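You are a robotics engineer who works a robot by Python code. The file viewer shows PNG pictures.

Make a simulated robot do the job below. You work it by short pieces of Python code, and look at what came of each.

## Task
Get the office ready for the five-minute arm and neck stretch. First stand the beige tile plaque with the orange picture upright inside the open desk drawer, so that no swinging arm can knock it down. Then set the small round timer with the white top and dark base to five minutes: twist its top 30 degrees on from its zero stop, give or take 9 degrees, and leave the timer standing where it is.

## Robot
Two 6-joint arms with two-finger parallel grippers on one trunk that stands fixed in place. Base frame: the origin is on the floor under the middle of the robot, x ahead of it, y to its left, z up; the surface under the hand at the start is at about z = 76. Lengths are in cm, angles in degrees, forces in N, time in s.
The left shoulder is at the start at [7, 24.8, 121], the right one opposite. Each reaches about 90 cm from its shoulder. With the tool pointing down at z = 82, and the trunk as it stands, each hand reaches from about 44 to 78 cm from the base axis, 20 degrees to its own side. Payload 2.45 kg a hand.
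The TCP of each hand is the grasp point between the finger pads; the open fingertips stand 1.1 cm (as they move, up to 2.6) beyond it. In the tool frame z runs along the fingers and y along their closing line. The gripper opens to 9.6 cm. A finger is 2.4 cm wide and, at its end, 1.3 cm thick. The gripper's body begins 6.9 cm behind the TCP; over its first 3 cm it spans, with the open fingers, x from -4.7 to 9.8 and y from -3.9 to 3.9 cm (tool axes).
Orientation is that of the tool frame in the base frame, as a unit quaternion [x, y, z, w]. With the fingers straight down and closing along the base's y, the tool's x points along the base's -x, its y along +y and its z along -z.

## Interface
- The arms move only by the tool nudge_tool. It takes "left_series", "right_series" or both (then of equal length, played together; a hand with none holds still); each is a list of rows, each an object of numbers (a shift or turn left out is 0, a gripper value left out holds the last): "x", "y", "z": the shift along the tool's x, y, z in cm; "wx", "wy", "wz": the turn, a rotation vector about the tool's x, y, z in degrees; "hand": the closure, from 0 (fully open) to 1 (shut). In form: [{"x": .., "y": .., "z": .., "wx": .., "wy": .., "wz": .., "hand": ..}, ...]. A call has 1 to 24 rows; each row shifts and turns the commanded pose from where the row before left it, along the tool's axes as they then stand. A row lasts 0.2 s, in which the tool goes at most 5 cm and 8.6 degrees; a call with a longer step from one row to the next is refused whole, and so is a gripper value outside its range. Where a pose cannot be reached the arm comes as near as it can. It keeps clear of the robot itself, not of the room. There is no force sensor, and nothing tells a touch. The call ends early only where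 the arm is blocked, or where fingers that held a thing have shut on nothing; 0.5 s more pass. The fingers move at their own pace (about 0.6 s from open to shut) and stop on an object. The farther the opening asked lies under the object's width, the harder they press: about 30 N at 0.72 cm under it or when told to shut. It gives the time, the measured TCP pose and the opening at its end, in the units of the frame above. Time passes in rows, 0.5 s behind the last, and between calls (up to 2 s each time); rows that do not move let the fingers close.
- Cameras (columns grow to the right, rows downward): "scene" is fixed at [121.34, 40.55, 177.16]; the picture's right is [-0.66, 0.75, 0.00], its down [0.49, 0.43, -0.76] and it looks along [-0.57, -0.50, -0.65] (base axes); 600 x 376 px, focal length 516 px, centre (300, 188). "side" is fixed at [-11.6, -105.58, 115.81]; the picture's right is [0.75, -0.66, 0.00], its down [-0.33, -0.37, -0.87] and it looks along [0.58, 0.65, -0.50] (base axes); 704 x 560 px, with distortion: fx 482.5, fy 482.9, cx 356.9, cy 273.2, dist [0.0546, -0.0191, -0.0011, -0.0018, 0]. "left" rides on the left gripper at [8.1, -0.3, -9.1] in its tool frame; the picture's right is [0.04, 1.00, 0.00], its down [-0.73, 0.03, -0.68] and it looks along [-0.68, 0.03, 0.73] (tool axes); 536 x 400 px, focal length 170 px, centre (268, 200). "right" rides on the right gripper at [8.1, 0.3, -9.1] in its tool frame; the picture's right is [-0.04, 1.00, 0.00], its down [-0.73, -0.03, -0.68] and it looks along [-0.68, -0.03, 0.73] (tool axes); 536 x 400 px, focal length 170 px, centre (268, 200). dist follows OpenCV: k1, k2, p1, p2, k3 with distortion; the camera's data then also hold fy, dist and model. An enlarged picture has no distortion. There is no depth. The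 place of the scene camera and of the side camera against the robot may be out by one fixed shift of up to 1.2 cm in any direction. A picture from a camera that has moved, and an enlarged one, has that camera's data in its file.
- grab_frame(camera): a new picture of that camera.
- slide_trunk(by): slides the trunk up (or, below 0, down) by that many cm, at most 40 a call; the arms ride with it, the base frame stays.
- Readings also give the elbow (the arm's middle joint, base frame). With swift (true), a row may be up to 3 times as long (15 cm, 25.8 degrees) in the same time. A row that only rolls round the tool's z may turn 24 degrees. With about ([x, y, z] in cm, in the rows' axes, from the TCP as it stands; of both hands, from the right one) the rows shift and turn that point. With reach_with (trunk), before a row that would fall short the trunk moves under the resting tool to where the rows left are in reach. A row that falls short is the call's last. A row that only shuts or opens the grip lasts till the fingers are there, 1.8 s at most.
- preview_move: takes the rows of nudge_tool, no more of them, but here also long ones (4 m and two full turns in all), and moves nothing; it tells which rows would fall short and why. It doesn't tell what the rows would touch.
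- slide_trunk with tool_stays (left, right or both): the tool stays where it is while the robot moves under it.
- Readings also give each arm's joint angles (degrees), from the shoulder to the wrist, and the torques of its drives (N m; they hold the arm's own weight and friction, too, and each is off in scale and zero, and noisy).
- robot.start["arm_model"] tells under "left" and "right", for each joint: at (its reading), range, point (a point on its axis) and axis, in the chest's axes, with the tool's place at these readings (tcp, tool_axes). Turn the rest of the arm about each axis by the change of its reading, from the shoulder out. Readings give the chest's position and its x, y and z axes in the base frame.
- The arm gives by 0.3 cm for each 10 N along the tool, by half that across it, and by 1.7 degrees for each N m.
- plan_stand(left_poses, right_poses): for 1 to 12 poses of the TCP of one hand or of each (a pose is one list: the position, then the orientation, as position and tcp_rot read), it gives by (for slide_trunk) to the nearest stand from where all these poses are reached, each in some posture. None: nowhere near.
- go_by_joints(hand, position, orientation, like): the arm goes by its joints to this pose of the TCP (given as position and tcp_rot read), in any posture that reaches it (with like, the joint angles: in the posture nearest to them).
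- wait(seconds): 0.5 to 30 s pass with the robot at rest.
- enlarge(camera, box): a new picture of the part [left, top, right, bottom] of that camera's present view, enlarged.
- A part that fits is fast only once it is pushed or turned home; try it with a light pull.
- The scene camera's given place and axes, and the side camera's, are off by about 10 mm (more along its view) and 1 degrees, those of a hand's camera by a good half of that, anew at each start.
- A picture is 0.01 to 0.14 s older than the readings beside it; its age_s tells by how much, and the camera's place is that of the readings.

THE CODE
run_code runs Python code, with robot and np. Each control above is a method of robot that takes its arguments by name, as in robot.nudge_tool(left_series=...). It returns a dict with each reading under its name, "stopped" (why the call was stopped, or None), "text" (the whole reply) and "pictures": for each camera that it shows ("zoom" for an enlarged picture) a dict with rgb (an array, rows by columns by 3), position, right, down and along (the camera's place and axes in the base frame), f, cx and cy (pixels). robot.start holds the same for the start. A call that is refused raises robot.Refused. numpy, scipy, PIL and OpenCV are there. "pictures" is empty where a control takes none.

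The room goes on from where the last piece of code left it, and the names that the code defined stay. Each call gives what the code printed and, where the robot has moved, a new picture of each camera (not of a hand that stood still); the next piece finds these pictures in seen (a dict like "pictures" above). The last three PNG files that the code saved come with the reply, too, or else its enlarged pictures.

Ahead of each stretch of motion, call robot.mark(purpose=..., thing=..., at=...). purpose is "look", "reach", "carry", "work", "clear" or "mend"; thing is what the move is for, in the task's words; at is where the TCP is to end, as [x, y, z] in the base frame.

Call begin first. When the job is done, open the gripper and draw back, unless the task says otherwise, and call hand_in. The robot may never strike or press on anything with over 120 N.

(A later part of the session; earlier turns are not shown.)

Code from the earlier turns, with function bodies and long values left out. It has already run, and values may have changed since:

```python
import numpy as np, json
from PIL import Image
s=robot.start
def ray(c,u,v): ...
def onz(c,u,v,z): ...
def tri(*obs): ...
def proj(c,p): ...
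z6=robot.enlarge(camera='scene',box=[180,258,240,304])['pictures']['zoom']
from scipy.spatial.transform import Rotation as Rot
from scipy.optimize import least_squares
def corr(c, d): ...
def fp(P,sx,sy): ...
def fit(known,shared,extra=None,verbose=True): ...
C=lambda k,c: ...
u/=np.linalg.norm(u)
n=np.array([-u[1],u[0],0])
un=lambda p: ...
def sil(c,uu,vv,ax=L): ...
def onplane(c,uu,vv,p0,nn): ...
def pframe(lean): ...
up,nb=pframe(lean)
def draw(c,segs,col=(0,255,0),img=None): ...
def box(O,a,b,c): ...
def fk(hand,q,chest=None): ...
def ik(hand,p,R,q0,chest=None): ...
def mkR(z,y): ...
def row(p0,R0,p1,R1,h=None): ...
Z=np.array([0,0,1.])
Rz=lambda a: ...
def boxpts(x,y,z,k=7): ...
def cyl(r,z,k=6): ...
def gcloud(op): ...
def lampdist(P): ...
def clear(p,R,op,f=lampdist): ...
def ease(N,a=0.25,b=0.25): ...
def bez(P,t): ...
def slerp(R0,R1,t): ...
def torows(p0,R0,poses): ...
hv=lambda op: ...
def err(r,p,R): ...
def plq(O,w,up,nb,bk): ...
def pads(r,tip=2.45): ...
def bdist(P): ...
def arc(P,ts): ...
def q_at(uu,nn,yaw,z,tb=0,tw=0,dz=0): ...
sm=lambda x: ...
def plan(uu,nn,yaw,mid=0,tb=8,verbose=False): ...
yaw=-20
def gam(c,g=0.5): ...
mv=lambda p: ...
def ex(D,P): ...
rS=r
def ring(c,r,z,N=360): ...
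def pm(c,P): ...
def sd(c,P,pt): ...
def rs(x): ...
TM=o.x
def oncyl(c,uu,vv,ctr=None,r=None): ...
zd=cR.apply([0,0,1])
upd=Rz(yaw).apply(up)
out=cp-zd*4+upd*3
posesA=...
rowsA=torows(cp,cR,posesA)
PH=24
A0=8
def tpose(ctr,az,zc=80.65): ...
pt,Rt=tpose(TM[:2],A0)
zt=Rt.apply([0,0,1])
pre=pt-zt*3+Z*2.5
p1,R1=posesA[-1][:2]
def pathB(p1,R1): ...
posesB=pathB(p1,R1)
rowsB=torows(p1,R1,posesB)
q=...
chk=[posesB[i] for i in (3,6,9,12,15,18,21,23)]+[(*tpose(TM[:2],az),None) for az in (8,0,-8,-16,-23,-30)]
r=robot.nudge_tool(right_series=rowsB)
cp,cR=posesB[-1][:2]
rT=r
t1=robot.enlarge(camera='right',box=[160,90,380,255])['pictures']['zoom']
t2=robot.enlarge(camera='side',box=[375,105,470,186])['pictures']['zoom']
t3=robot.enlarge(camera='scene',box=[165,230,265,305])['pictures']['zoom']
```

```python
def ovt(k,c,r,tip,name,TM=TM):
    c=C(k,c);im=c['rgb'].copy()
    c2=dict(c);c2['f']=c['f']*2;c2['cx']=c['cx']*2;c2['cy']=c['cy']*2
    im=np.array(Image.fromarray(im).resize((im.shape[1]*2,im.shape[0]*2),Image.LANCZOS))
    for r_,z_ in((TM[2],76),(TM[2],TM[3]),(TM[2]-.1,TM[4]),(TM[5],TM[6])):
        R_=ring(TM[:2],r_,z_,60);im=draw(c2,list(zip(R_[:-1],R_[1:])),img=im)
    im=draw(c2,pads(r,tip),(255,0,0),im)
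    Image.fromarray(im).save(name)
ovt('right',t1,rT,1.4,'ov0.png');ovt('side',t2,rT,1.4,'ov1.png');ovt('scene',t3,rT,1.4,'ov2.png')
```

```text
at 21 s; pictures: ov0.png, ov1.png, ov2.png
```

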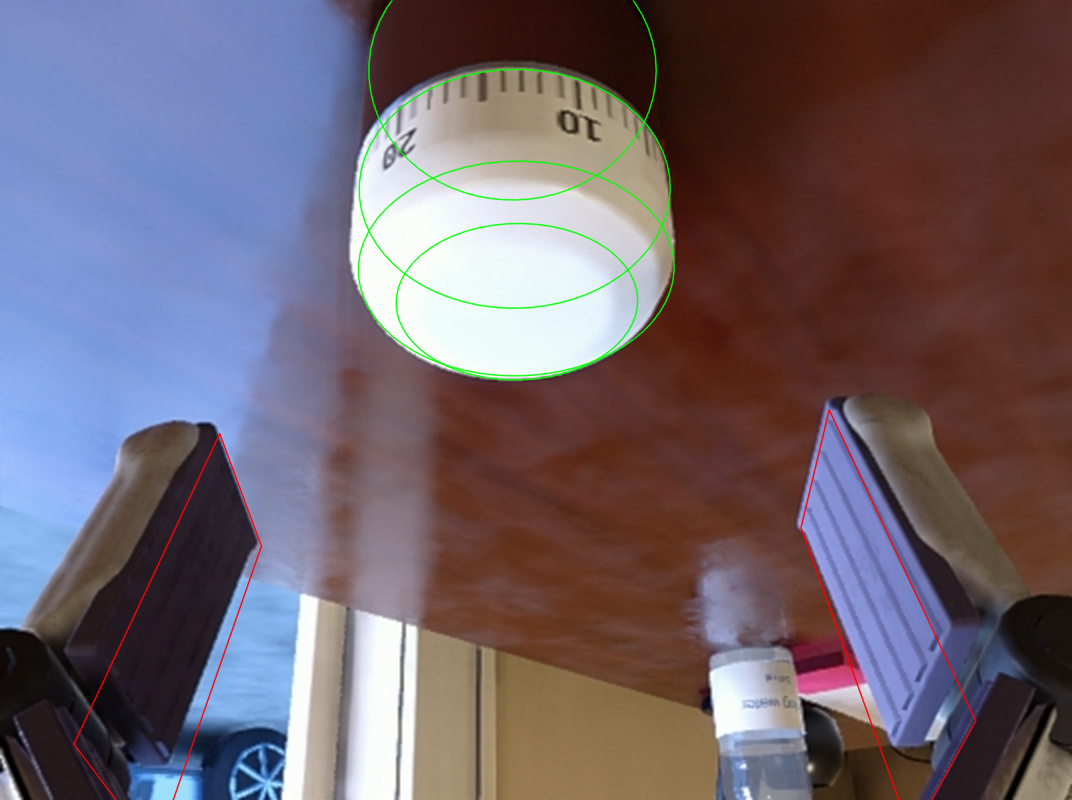

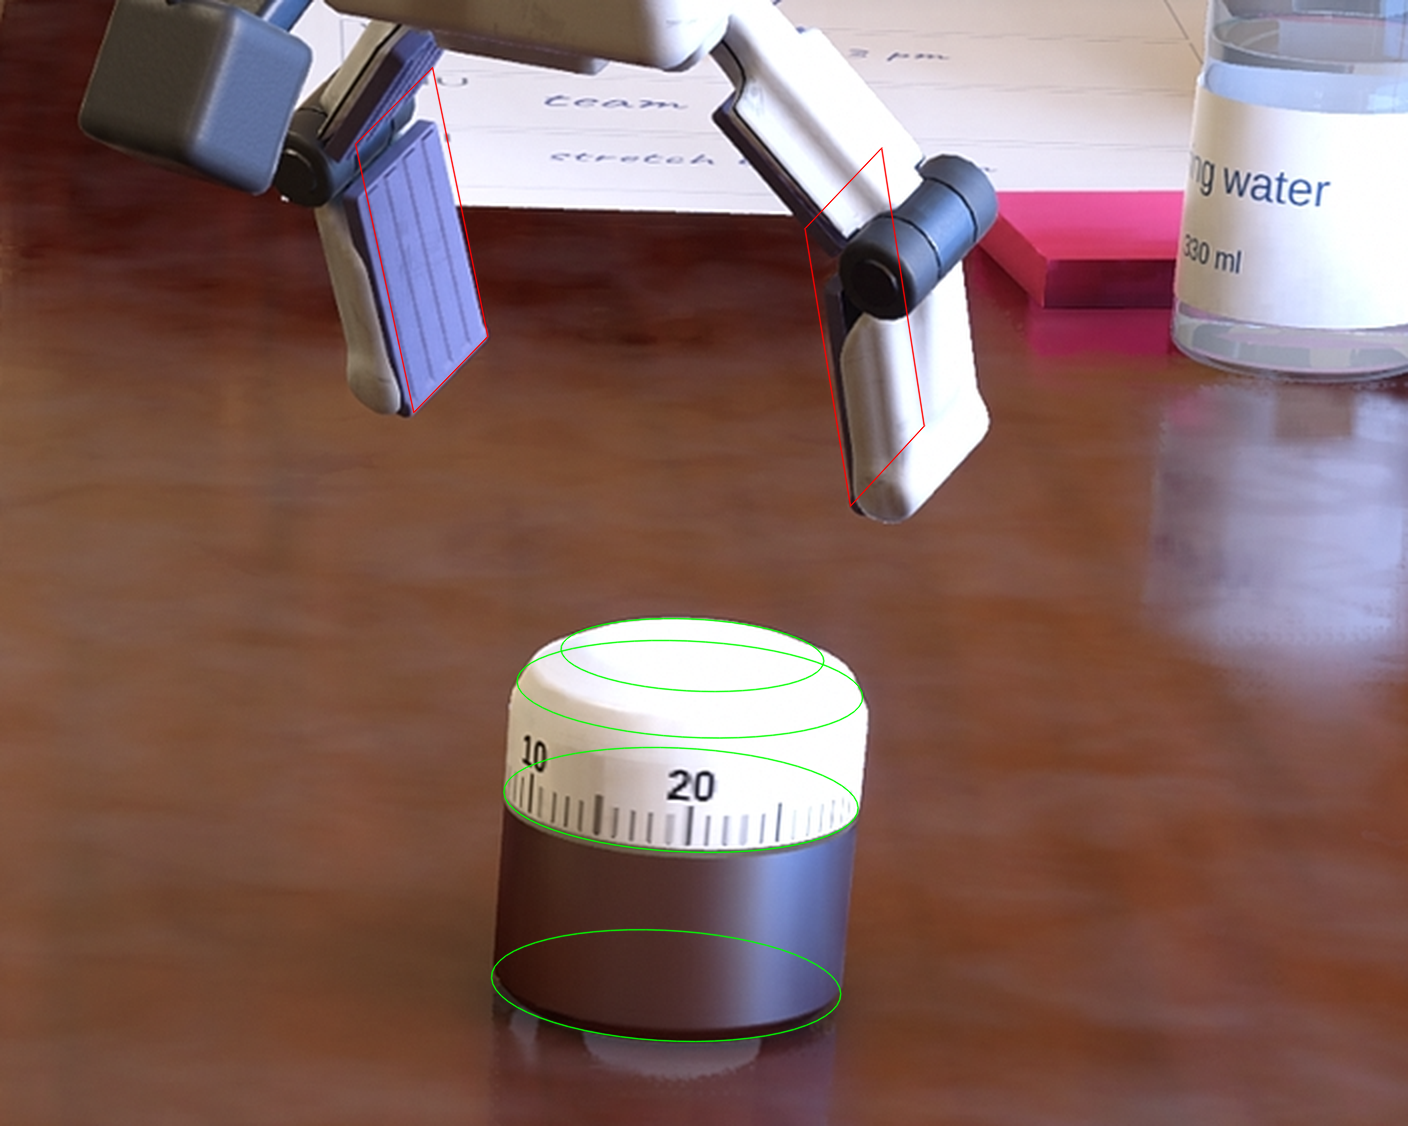

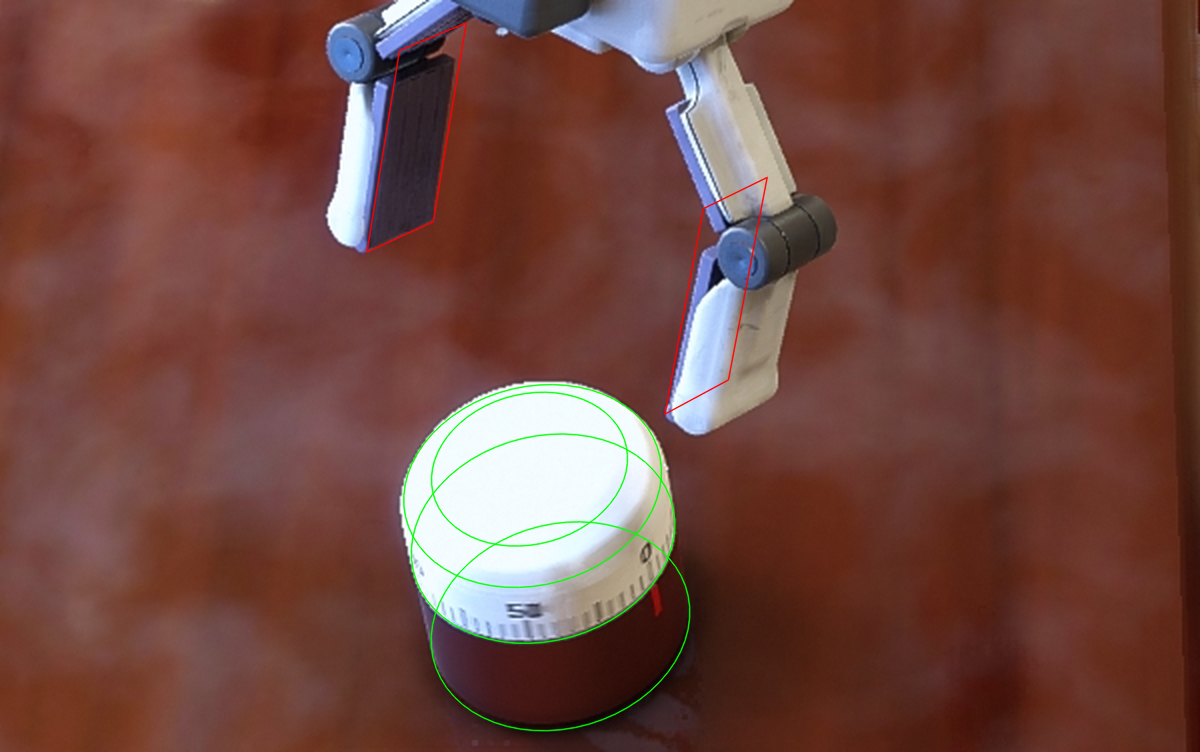

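```python
ctr=TM[:2]+np.array([0.03,-0.12])
pt,Rt=tpose(ctr,A0,80.42)
poses=[(cp+(pt-cp)*t,Rt,hv(9-1.0*t)) for t in ease(5,.3,.5)]+[(pt,Rt,hv(5.2))]
r=robot.nudge_tool(right_series=torows(cp,cR,poses));print(r['text'])
cp,cR=pt,Rt;err(r,cp,cR);rU=r
t4=robot.enlarge(camera='right',box=[160,80,380,245])['pictures']['zoom']
t5=robot.enlarge(camera='side',box=[385,125,460,186])['pictures']['zoom']
t6=robot.enlarge(camera='scene',box=[170,250,250,302])['pictures']['zoom']
```

```text
rows 6 max step 1.57 0.0
time_s: 22.9
left_position: [67.92, 24.76, 101.37]
left_tcp_rot: [-0.001, 1.0, 0.0, -0.001]
left_width: 9.6
left_joint angles: [122.2, 0.0, 0.0, 68.4, 0.0, -53.6, 0.0]
left_joint torques: [25.4, -1.16, -1.9, -5.9, 0.24, -0.18, 0.14]
left_elbow: [40.36, 24.41, 138.19]
right_position: [77.9, -26.93, 81.98]
right_tcp_rot: [-0.069, 0.975, 0.014, 0.21]
right_width: 6.15
right_joint angles: [94.4, 3.1, 0.0, 49.0, 11.9, -21.7, -21.4]
right_joint torques: [26.89, 0.35, -0.42, -5.37, 0.04, 0.32, -0.14]
right_elbow: [44.63, -27.05, 120.85]
right joints allow a turn about the tool's z of: [190.0, -150.0]
trunk travel left (down, up): [-69.5, 14.5]
chest position: [0.64, -0.07, 121.02]
chest axes: [[1.0, 0.0, -0.0051], [0.0, 1.0, 0.0002], [0.0051, -0.0002, 1.0]]
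err [-0.03 -0.05  0.24] [-0.05 -0.31  0.08]
at 23 s; pictures: scene, right, side, 064_zoom.png, 065_zoom.png, 066_zoom.png
```

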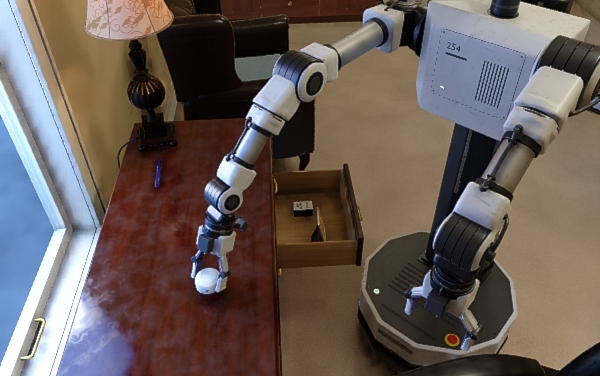

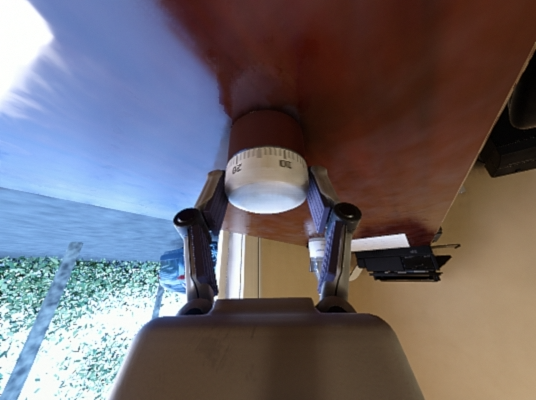

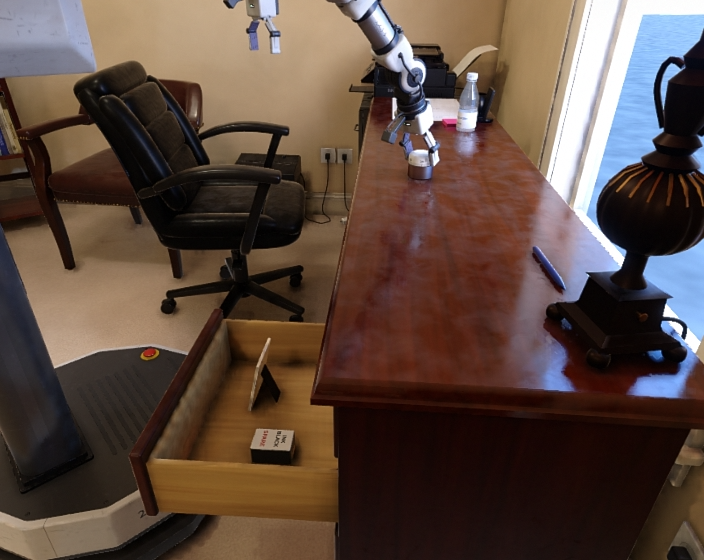

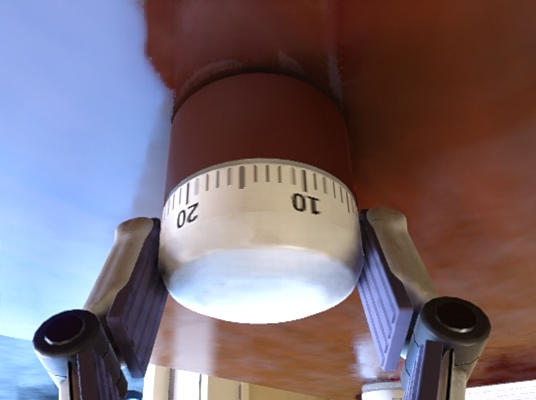

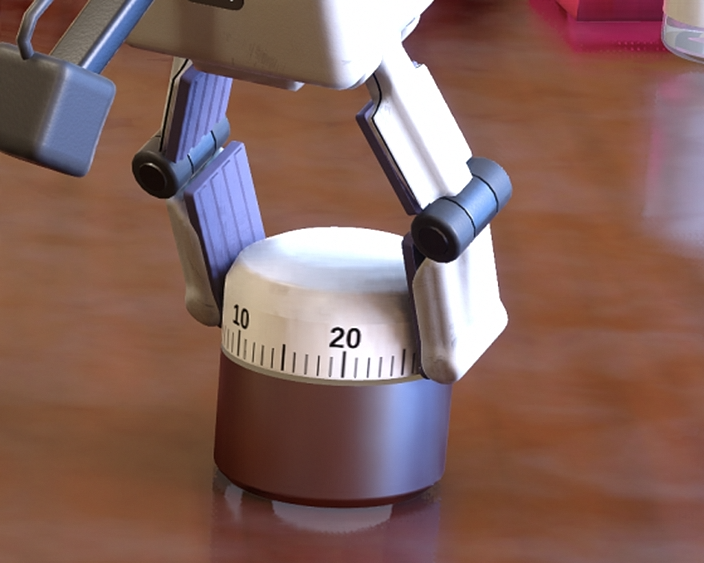

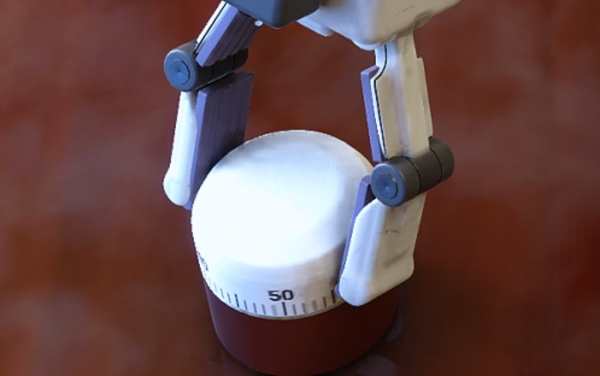

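```python
zc=80.42-0.2
poses=[(*tpose(ctr,A0,zc),None)]+[(*tpose(ctr,A0-31*t,zc),None) for t in ease(10,.3,.35)]
rows=torows(cp,cR,poses)
pv=robot.preview_move(right_series=rows)['text'];print(pv)
if 'every row is in reach' in pv:
    robot.mark(purpose='work',thing='white top of the timer',at=[float(v) for v in poses[-1][0]])
    r=robot.nudge_tool(right_series=rows);print(r['text'])
    cp,cR=poses[-1][:2];err(r,cp,cR);rV=r
    t7=robot.enlarge(camera='right',box=[190,100,340,225])['pictures']['zoom']
    t8=robot.enlarge(camera='side',box=[385,125,460,186])['pictures']['zoom']
    t9=robot.enlarge(camera='scene',box=[170,250,250,302])['pictures']['zoom']
```

```text
rows 11 max step 0.2 4.06
every row is in reach
time_s: 25.6
left_position: [67.91, 24.82, 101.36]
left_tcp_rot: [-0.001, 1.0, 0.0, -0.001]
left_width: 9.6
left_joint angles: [122.1, 0.0, 0.0, 68.2, 0.0, -53.6, 0.0]
left_joint torques: [26.65, -1.22, -1.92, -5.33, 0.29, -0.08, 0.11]
left_elbow: [40.3, 24.71, 138.57]
right_position: [77.87, -26.48, 81.96]
right_tcp_rot: [0.194, 0.958, -0.041, 0.206]
right_width: 6.15
right_joint angles: [93.3, -1.5, 0.0, 46.2, -22.3, -26.2, 42.8]
right_joint torques: [24.01, 0.64, -0.62, -4.05, -0.18, 0.11, -0.12]
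right_elbow: [44.69, -23.92, 120.09]
right joints allow a turn about the tool's z of: [130.0, -210.0]
trunk travel left (down, up): [-69.5, 14.5]
chest position: [0.56, 0.06, 121.02]
chest axes: [[1.0, 0.0001, -0.0045], [-0.0001, 1.0, -0.0003], [0.0045, 0.0003, 1.0]]
err [-0.1   0.08  0.42] [-0.03 -0.27  0.12]
at 26 s; pictures: scene, right, side, 070_zoom.png, 071_zoom.png, 072_zoom.png
```

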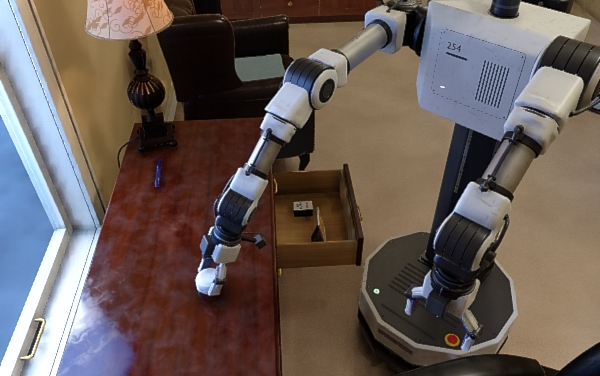

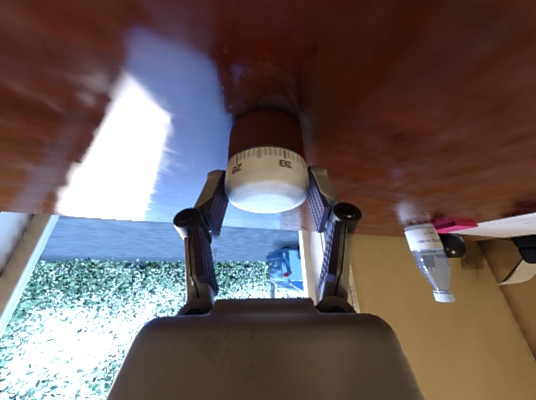

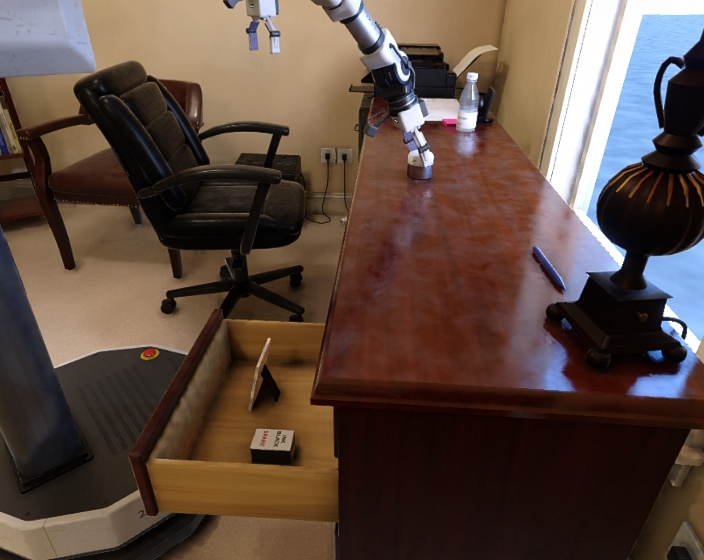

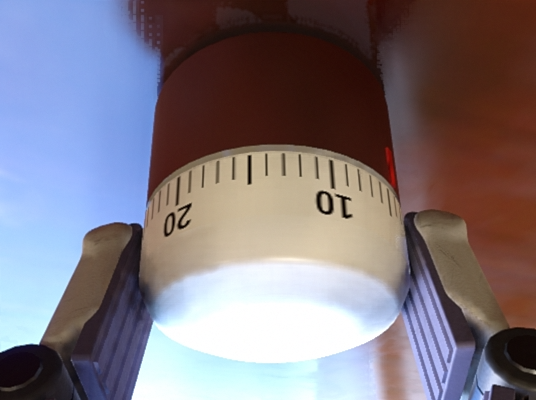

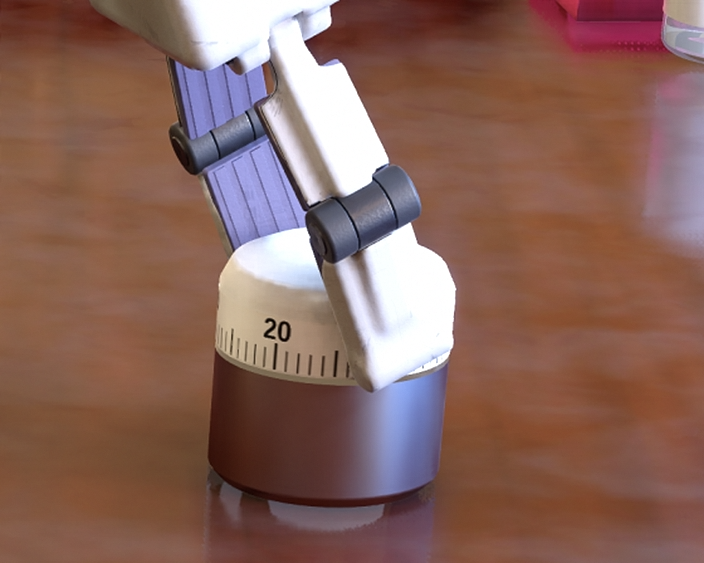

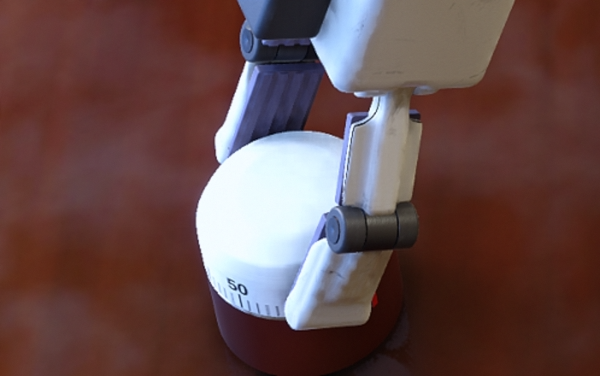

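```python
t10=robot.enlarge(camera='right',box=[265,135,320,178])['pictures']['zoom']
c=C('right',t7);cx_=TM[:2]+[-0.05,0.0]
print('red',oncyl(c,391,168,cx_),'5',oncyl(c,390,203,cx_),'10',oncyl(c,332,175,cx_),'15',oncyl(c,250,169,cx_),'20',oncyl(c,178,191,cx_))
print('scene red',oncyl(C('scene',t9),375,301,cx_),'50',oncyl(C('scene',t9),240,300,cx_))
```

```text
red (96.1, 78.68) 5 (102.3, 79.8) 10 (132.9, 79.82) 15 (162.5, 79.79) 20 (-167.7, 79.81)
scene red (100.0, 78.26) 50 (14.5, 79.89)
at 26 s; pictures: 074_zoom.png
```

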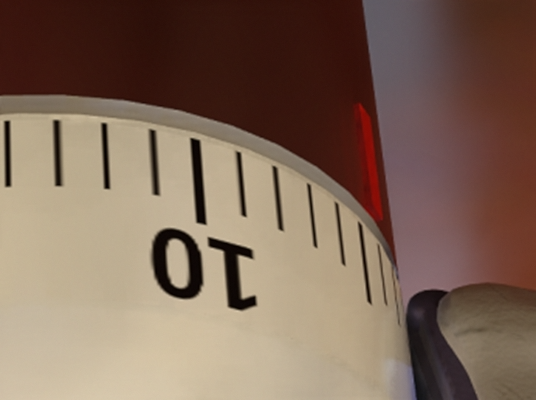

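```python
c=C('right',t10);c7=C('right',t7)
obs=[(c,14,(7,121)),(c,13,(57,120)),(c,12,(105,123)),(c,11,(153,130)),(c,10,(196,139)),(c,9,(239,152)),(c,8,(276,167)),(c,7,(310,184)),(c,6,(338,203)),(c,5,(361,223)),(c,4,(379,245)),(c,3,(392,267)),(c7,20,(178,177)),(c7,15,(249,155))]
def rs(x):
    o=[]
    for cam,k,uv in obs:
        a=np.radians(x[3]+6*k);o+=list(proj(cam,[x[0]+3.1*np.cos(a),x[1]+3.1*np.sin(a),x[2]])-uv)
    return o
o=least_squares(rs,[78.45,-26.7,79.5,73]);print(o.x,np.round(o.fun,1))
cx_=o.x[:2]
for rr in (3.06,3.1,3.14):
    print(rr,'near edge',oncyl(c,355,108,cx_,rr),oncyl(c,367,203,cx_,rr))
for p in [(362,0),(378,120),(393,240)]: print('base sil',sil(c,*p,cx_))
for p in [(155,110),(149,190)]: print('base sil L',sil(c7,*p,cx_))
t11=robot.enlarge(camera='scene',box=[180,258,240,304])['pictures']['zoom']
Image.fromarray(np.concatenate([gam(z6,.7),gam(t11,.7)],0)).save('a.png')
for z_ in (z6,t11):
    im=z_['rgb'].astype(int);m=(im[...,0]>105)&(im[...,1]<30)&(im[...,2]<30);ys,xs=np.nonzero(m[200:320,330:420]);print(len(xs),xs.min()+330,xs.max()+330,ys.min()+200,ys.max()+200)
```

```text
[ 78.41 -26.67  79.47  72.62] [ 0.3 -0.5 -0.4  0.2  0.3  0.2 -0.6 -0.3  1.   0.3 -0.5 -0.2  0.  -0.1
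 -0.8  0.1 -0.4  0.1 -0.   0.5  0.4 -0.1  0.7 -0.1 -0.  -0.   0.5 -0.2]
3.06 near edge (97.4, 78.21) (97.4, 79.1)
3.1 near edge (99.6, 78.31) (99.5, 79.19)
3.14 near edge (101.5, 78.4) (101.5, 79.27)
base sil (3.08, np.float64(76.34))
base sil (3.09, np.float64(77.65))
base sil (3.08, np.float64(78.85))
base sil L (-3.05, np.float64(76.1))
base sil L (-3.03, np.float64(78.55))
25 385 388 250 267
1 385 385 270 270
at 26 s; pictures: a.png
```

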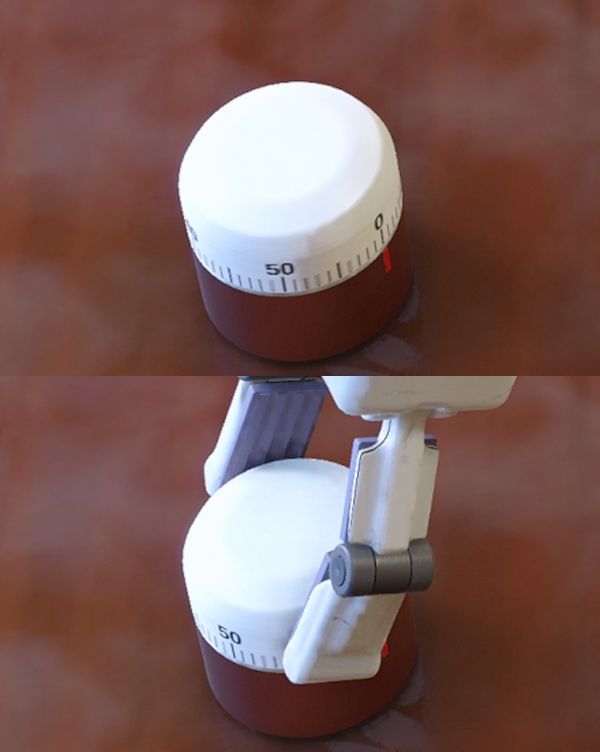

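```python
zc2=zc-0.15
poses=[(*tpose(ctr,-23,zc2),None)]+[(*tpose(ctr,-23-6*t,zc2),None) for t in ease(3,.3,.35)]
rows=torows(cp,cR,poses)
pv=robot.preview_move(right_series=rows)['text'];print(pv)
if 'every row is in reach' in pv:
    robot.mark(purpose='work',thing='white top of the timer',at=[float(v) for v in poses[-1][0]])
    r=robot.nudge_tool(right_series=rows);print(r['text'])
    cp,cR=poses[-1][:2];err(r,cp,cR);rW=r
    t12=robot.enlarge(camera='right',box=[265,135,320,178])['pictures']['zoom']
    t13=robot.enlarge(camera='scene',box=[180,258,240,304])['pictures']['zoom']
    t14=robot.enlarge(camera='side',box=[385,125,460,186])['pictures']['zoom']
```

```text
rows 4 max step 0.15 2.62
every row is in reach
time_s: 27.0
left_position: [67.88, 24.8, 101.39]
left_tcp_rot: [-0.001, 1.0, 0.0, -0.001]
left_width: 9.6
left_joint angles: [122.0, 0.0, 0.0, 68.2, 0.0, -53.7, 0.0]
left_joint torques: [26.62, -0.8, -1.46, -6.28, 0.23, -0.11, 0.07]
left_elbow: [40.3, 24.71, 138.57]
right_position: [77.78, -26.35, 81.96]
right_tcp_rot: [0.243, 0.947, -0.052, 0.204]
right_width: 6.15
right_joint angles: [92.1, -2.3, 0.0, 43.4, -25.2, -29.8, 51.0]
right_joint torques: [23.71, 0.58, -0.42, -4.42, -0.16, 0.33, -0.1]
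right_elbow: [44.68, -23.24, 119.23]
right joints allow a turn about the tool's z of: [120.0, -220.0]
trunk travel left (down, up): [-69.5, 14.5]
chest position: [0.47, 0.07, 120.96]
chest axes: [[1.0, -0.0001, -0.004], [0.0001, 1.0, -0.0003], [0.004, 0.0003, 1.0]]
err [-0.22  0.16  0.57] [-0.11 -0.28  0.22]
at 27 s; pictures: scene, right, side, 078_zoom.png, 079_zoom.png, 080_zoom.png
```

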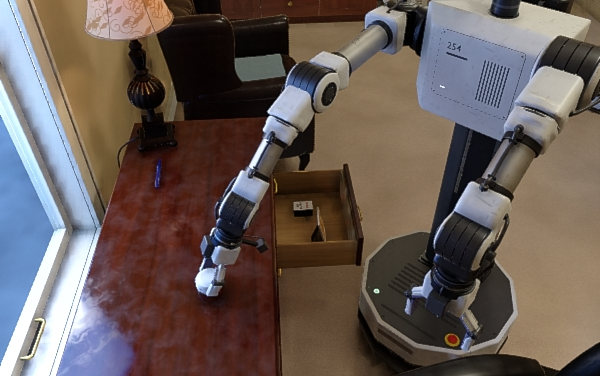

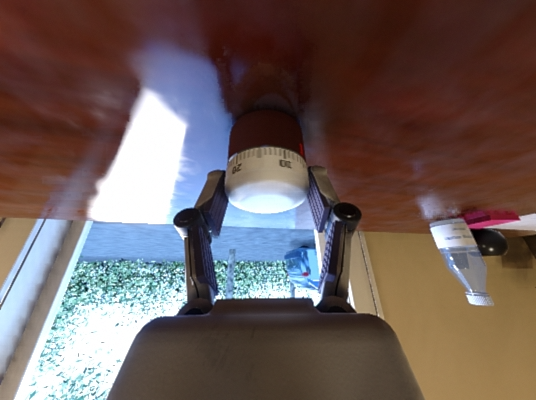

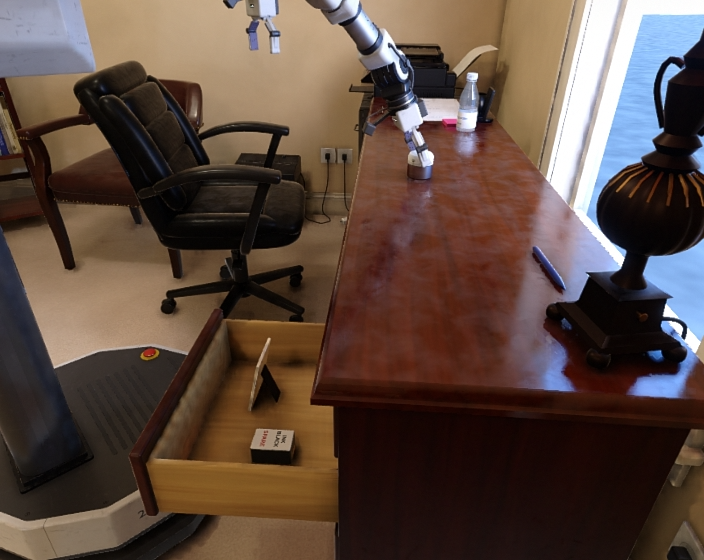

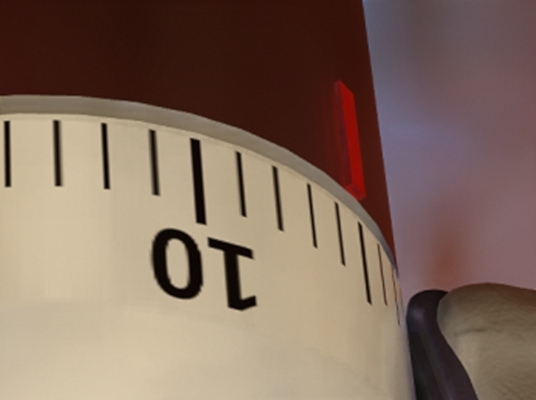

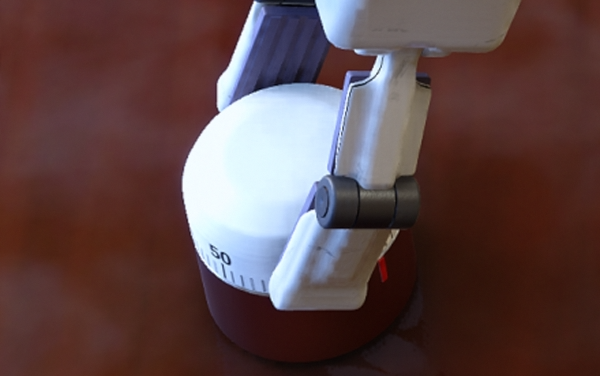

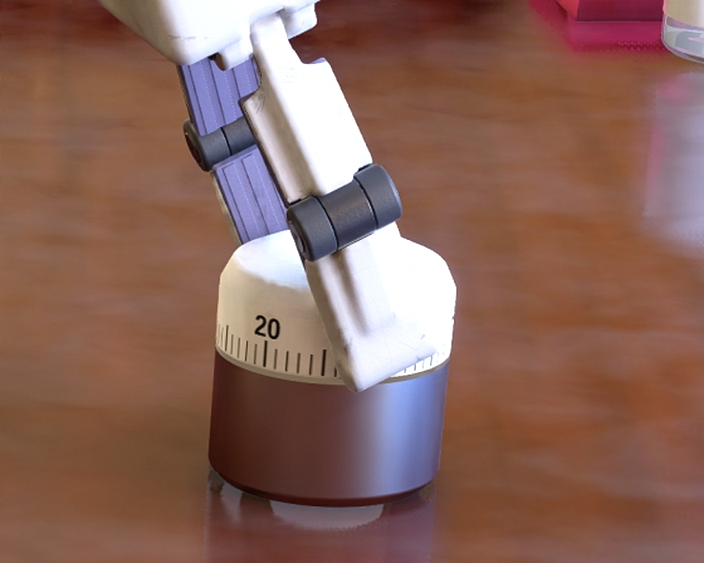

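```python
p0=cp+Z*0.3;zt=cR.apply([0,0,1]);end=p0-zt*10+Z*5-np.array([4,0,0])
poses=[(p0,cR,hv(6.6)),(p0,cR,0.0)]+[(bez([p0,p0-zt*6+Z*2,end],t),cR,0.0) for t in ease(7,.35,.35)]
robot.mark(purpose='clear',thing='small round timer',at=[float(v) for v in end])
r=robot.nudge_tool(right_series=torows(cp,cR,poses));print(r['text'])
cp=end
f1=robot.enlarge(camera='scene',box=[188,263,230,299])['pictures']['zoom']
uv=proj(C('right',r['pictures']['right']),[*TM[:2],79.5]) if 'right' in r['pictures'] else proj(C('right',robot.grab_frame(camera='right')['pictures']['right']),[*TM[:2],79.5])
f2=robot.enlarge(camera='right',box=[int(uv[0]-36),int(uv[1]-30),int(uv[0]+36),int(uv[1]+30)])['pictures']['zoom']
f3=robot.enlarge(camera='side',box=[120,290,360,530])['pictures']['zoom']
```

```text
rows 9 max step 3.14 0.0
time_s: 29.5
left_position: [67.96, 24.79, 101.32]
left_tcp_rot: [-0.001, 1.0, 0.0, -0.001]
left_width: 9.6
left_joint angles: [122.1, 0.0, 0.0, 68.3, 0.0, -53.6, 0.0]
left_joint torques: [26.8, -1.51, -1.43, -5.18, 0.27, -0.13, 0.05]
left_elbow: [40.28, 24.72, 138.28]
right_position: [70.16, -24.37, 96.1]
right_tcp_rot: [0.243, 0.947, -0.052, 0.204]
right_width: 9.6
right_joint angles: [121.5, -5.9, 0.0, 83.3, -31.5, -20.2, 62.4]
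right_joint torques: [23.23, 1.42, -0.22, -5.36, -0.14, 0.18, -0.09]
right_elbow: [40.45, -21.28, 137.6]
right joints allow a turn about the tool's z of: [110.0, -230.0]
trunk travel left (down, up): [-69.5, 14.5]
chest position: [0.66, 0.2, 120.95]
chest axes: [[1.0, 0.0, -0.0052], [0.0, 1.0, -0.0001], [0.0052, 0.0001, 1.0]]
at 30 s; pictures: scene, right, side, 083_zoom.png, 085_zoom.png, 086_zoom.png
```

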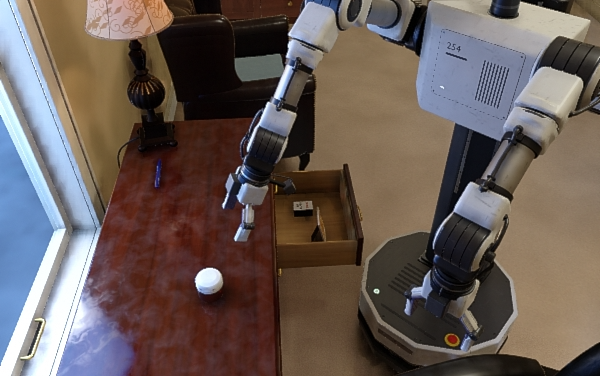

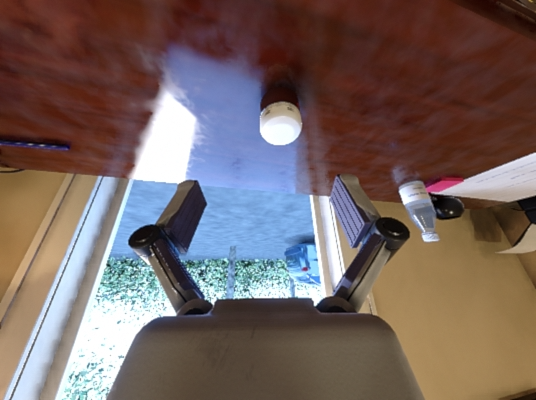

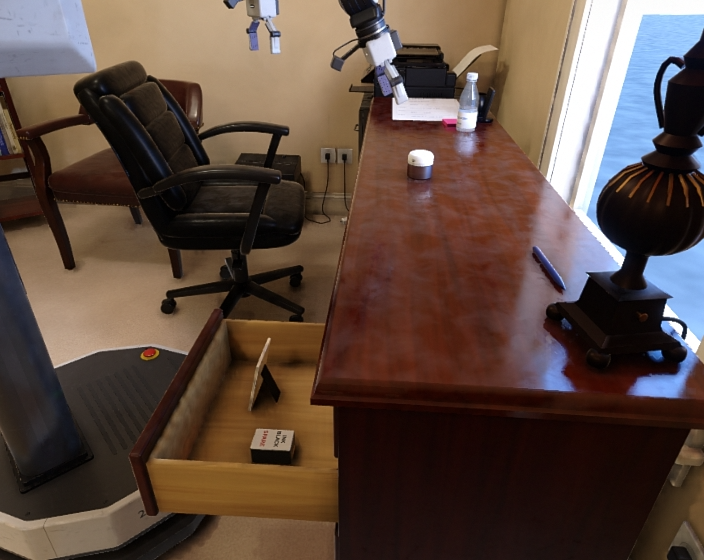

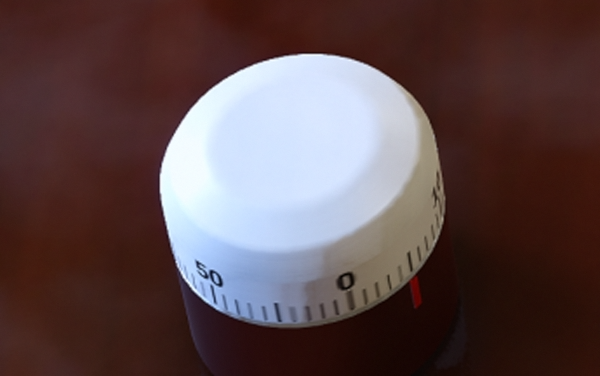

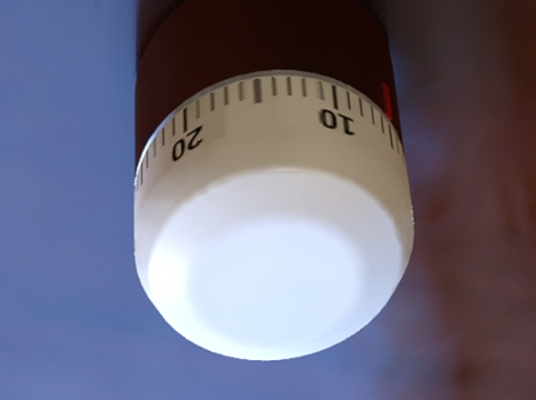

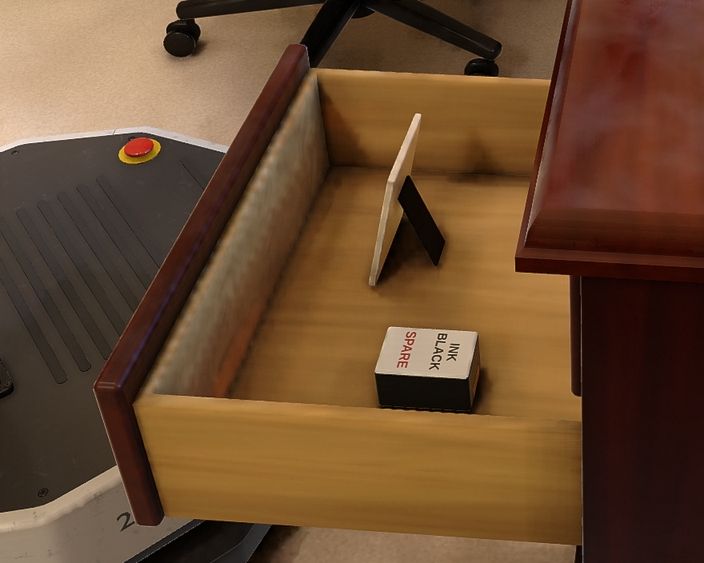

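```python
c=C('scene',f1)
print('red',oncyl(c,416,293,cx_,3.14),'5',oncyl(c,410,263,cx_),'0',oncyl(c,349,301,cx_),'55',oncyl(c,278,312,cx_))
```

```text
red (97.9, 78.62) 5 (98.2, 79.67) 0 (67.5, 79.74) 55 (38.0, 79.77)
at 30 s; pictures: none, as the robot has not moved
```

Request:
hand_in()

```text
Handed in.
```

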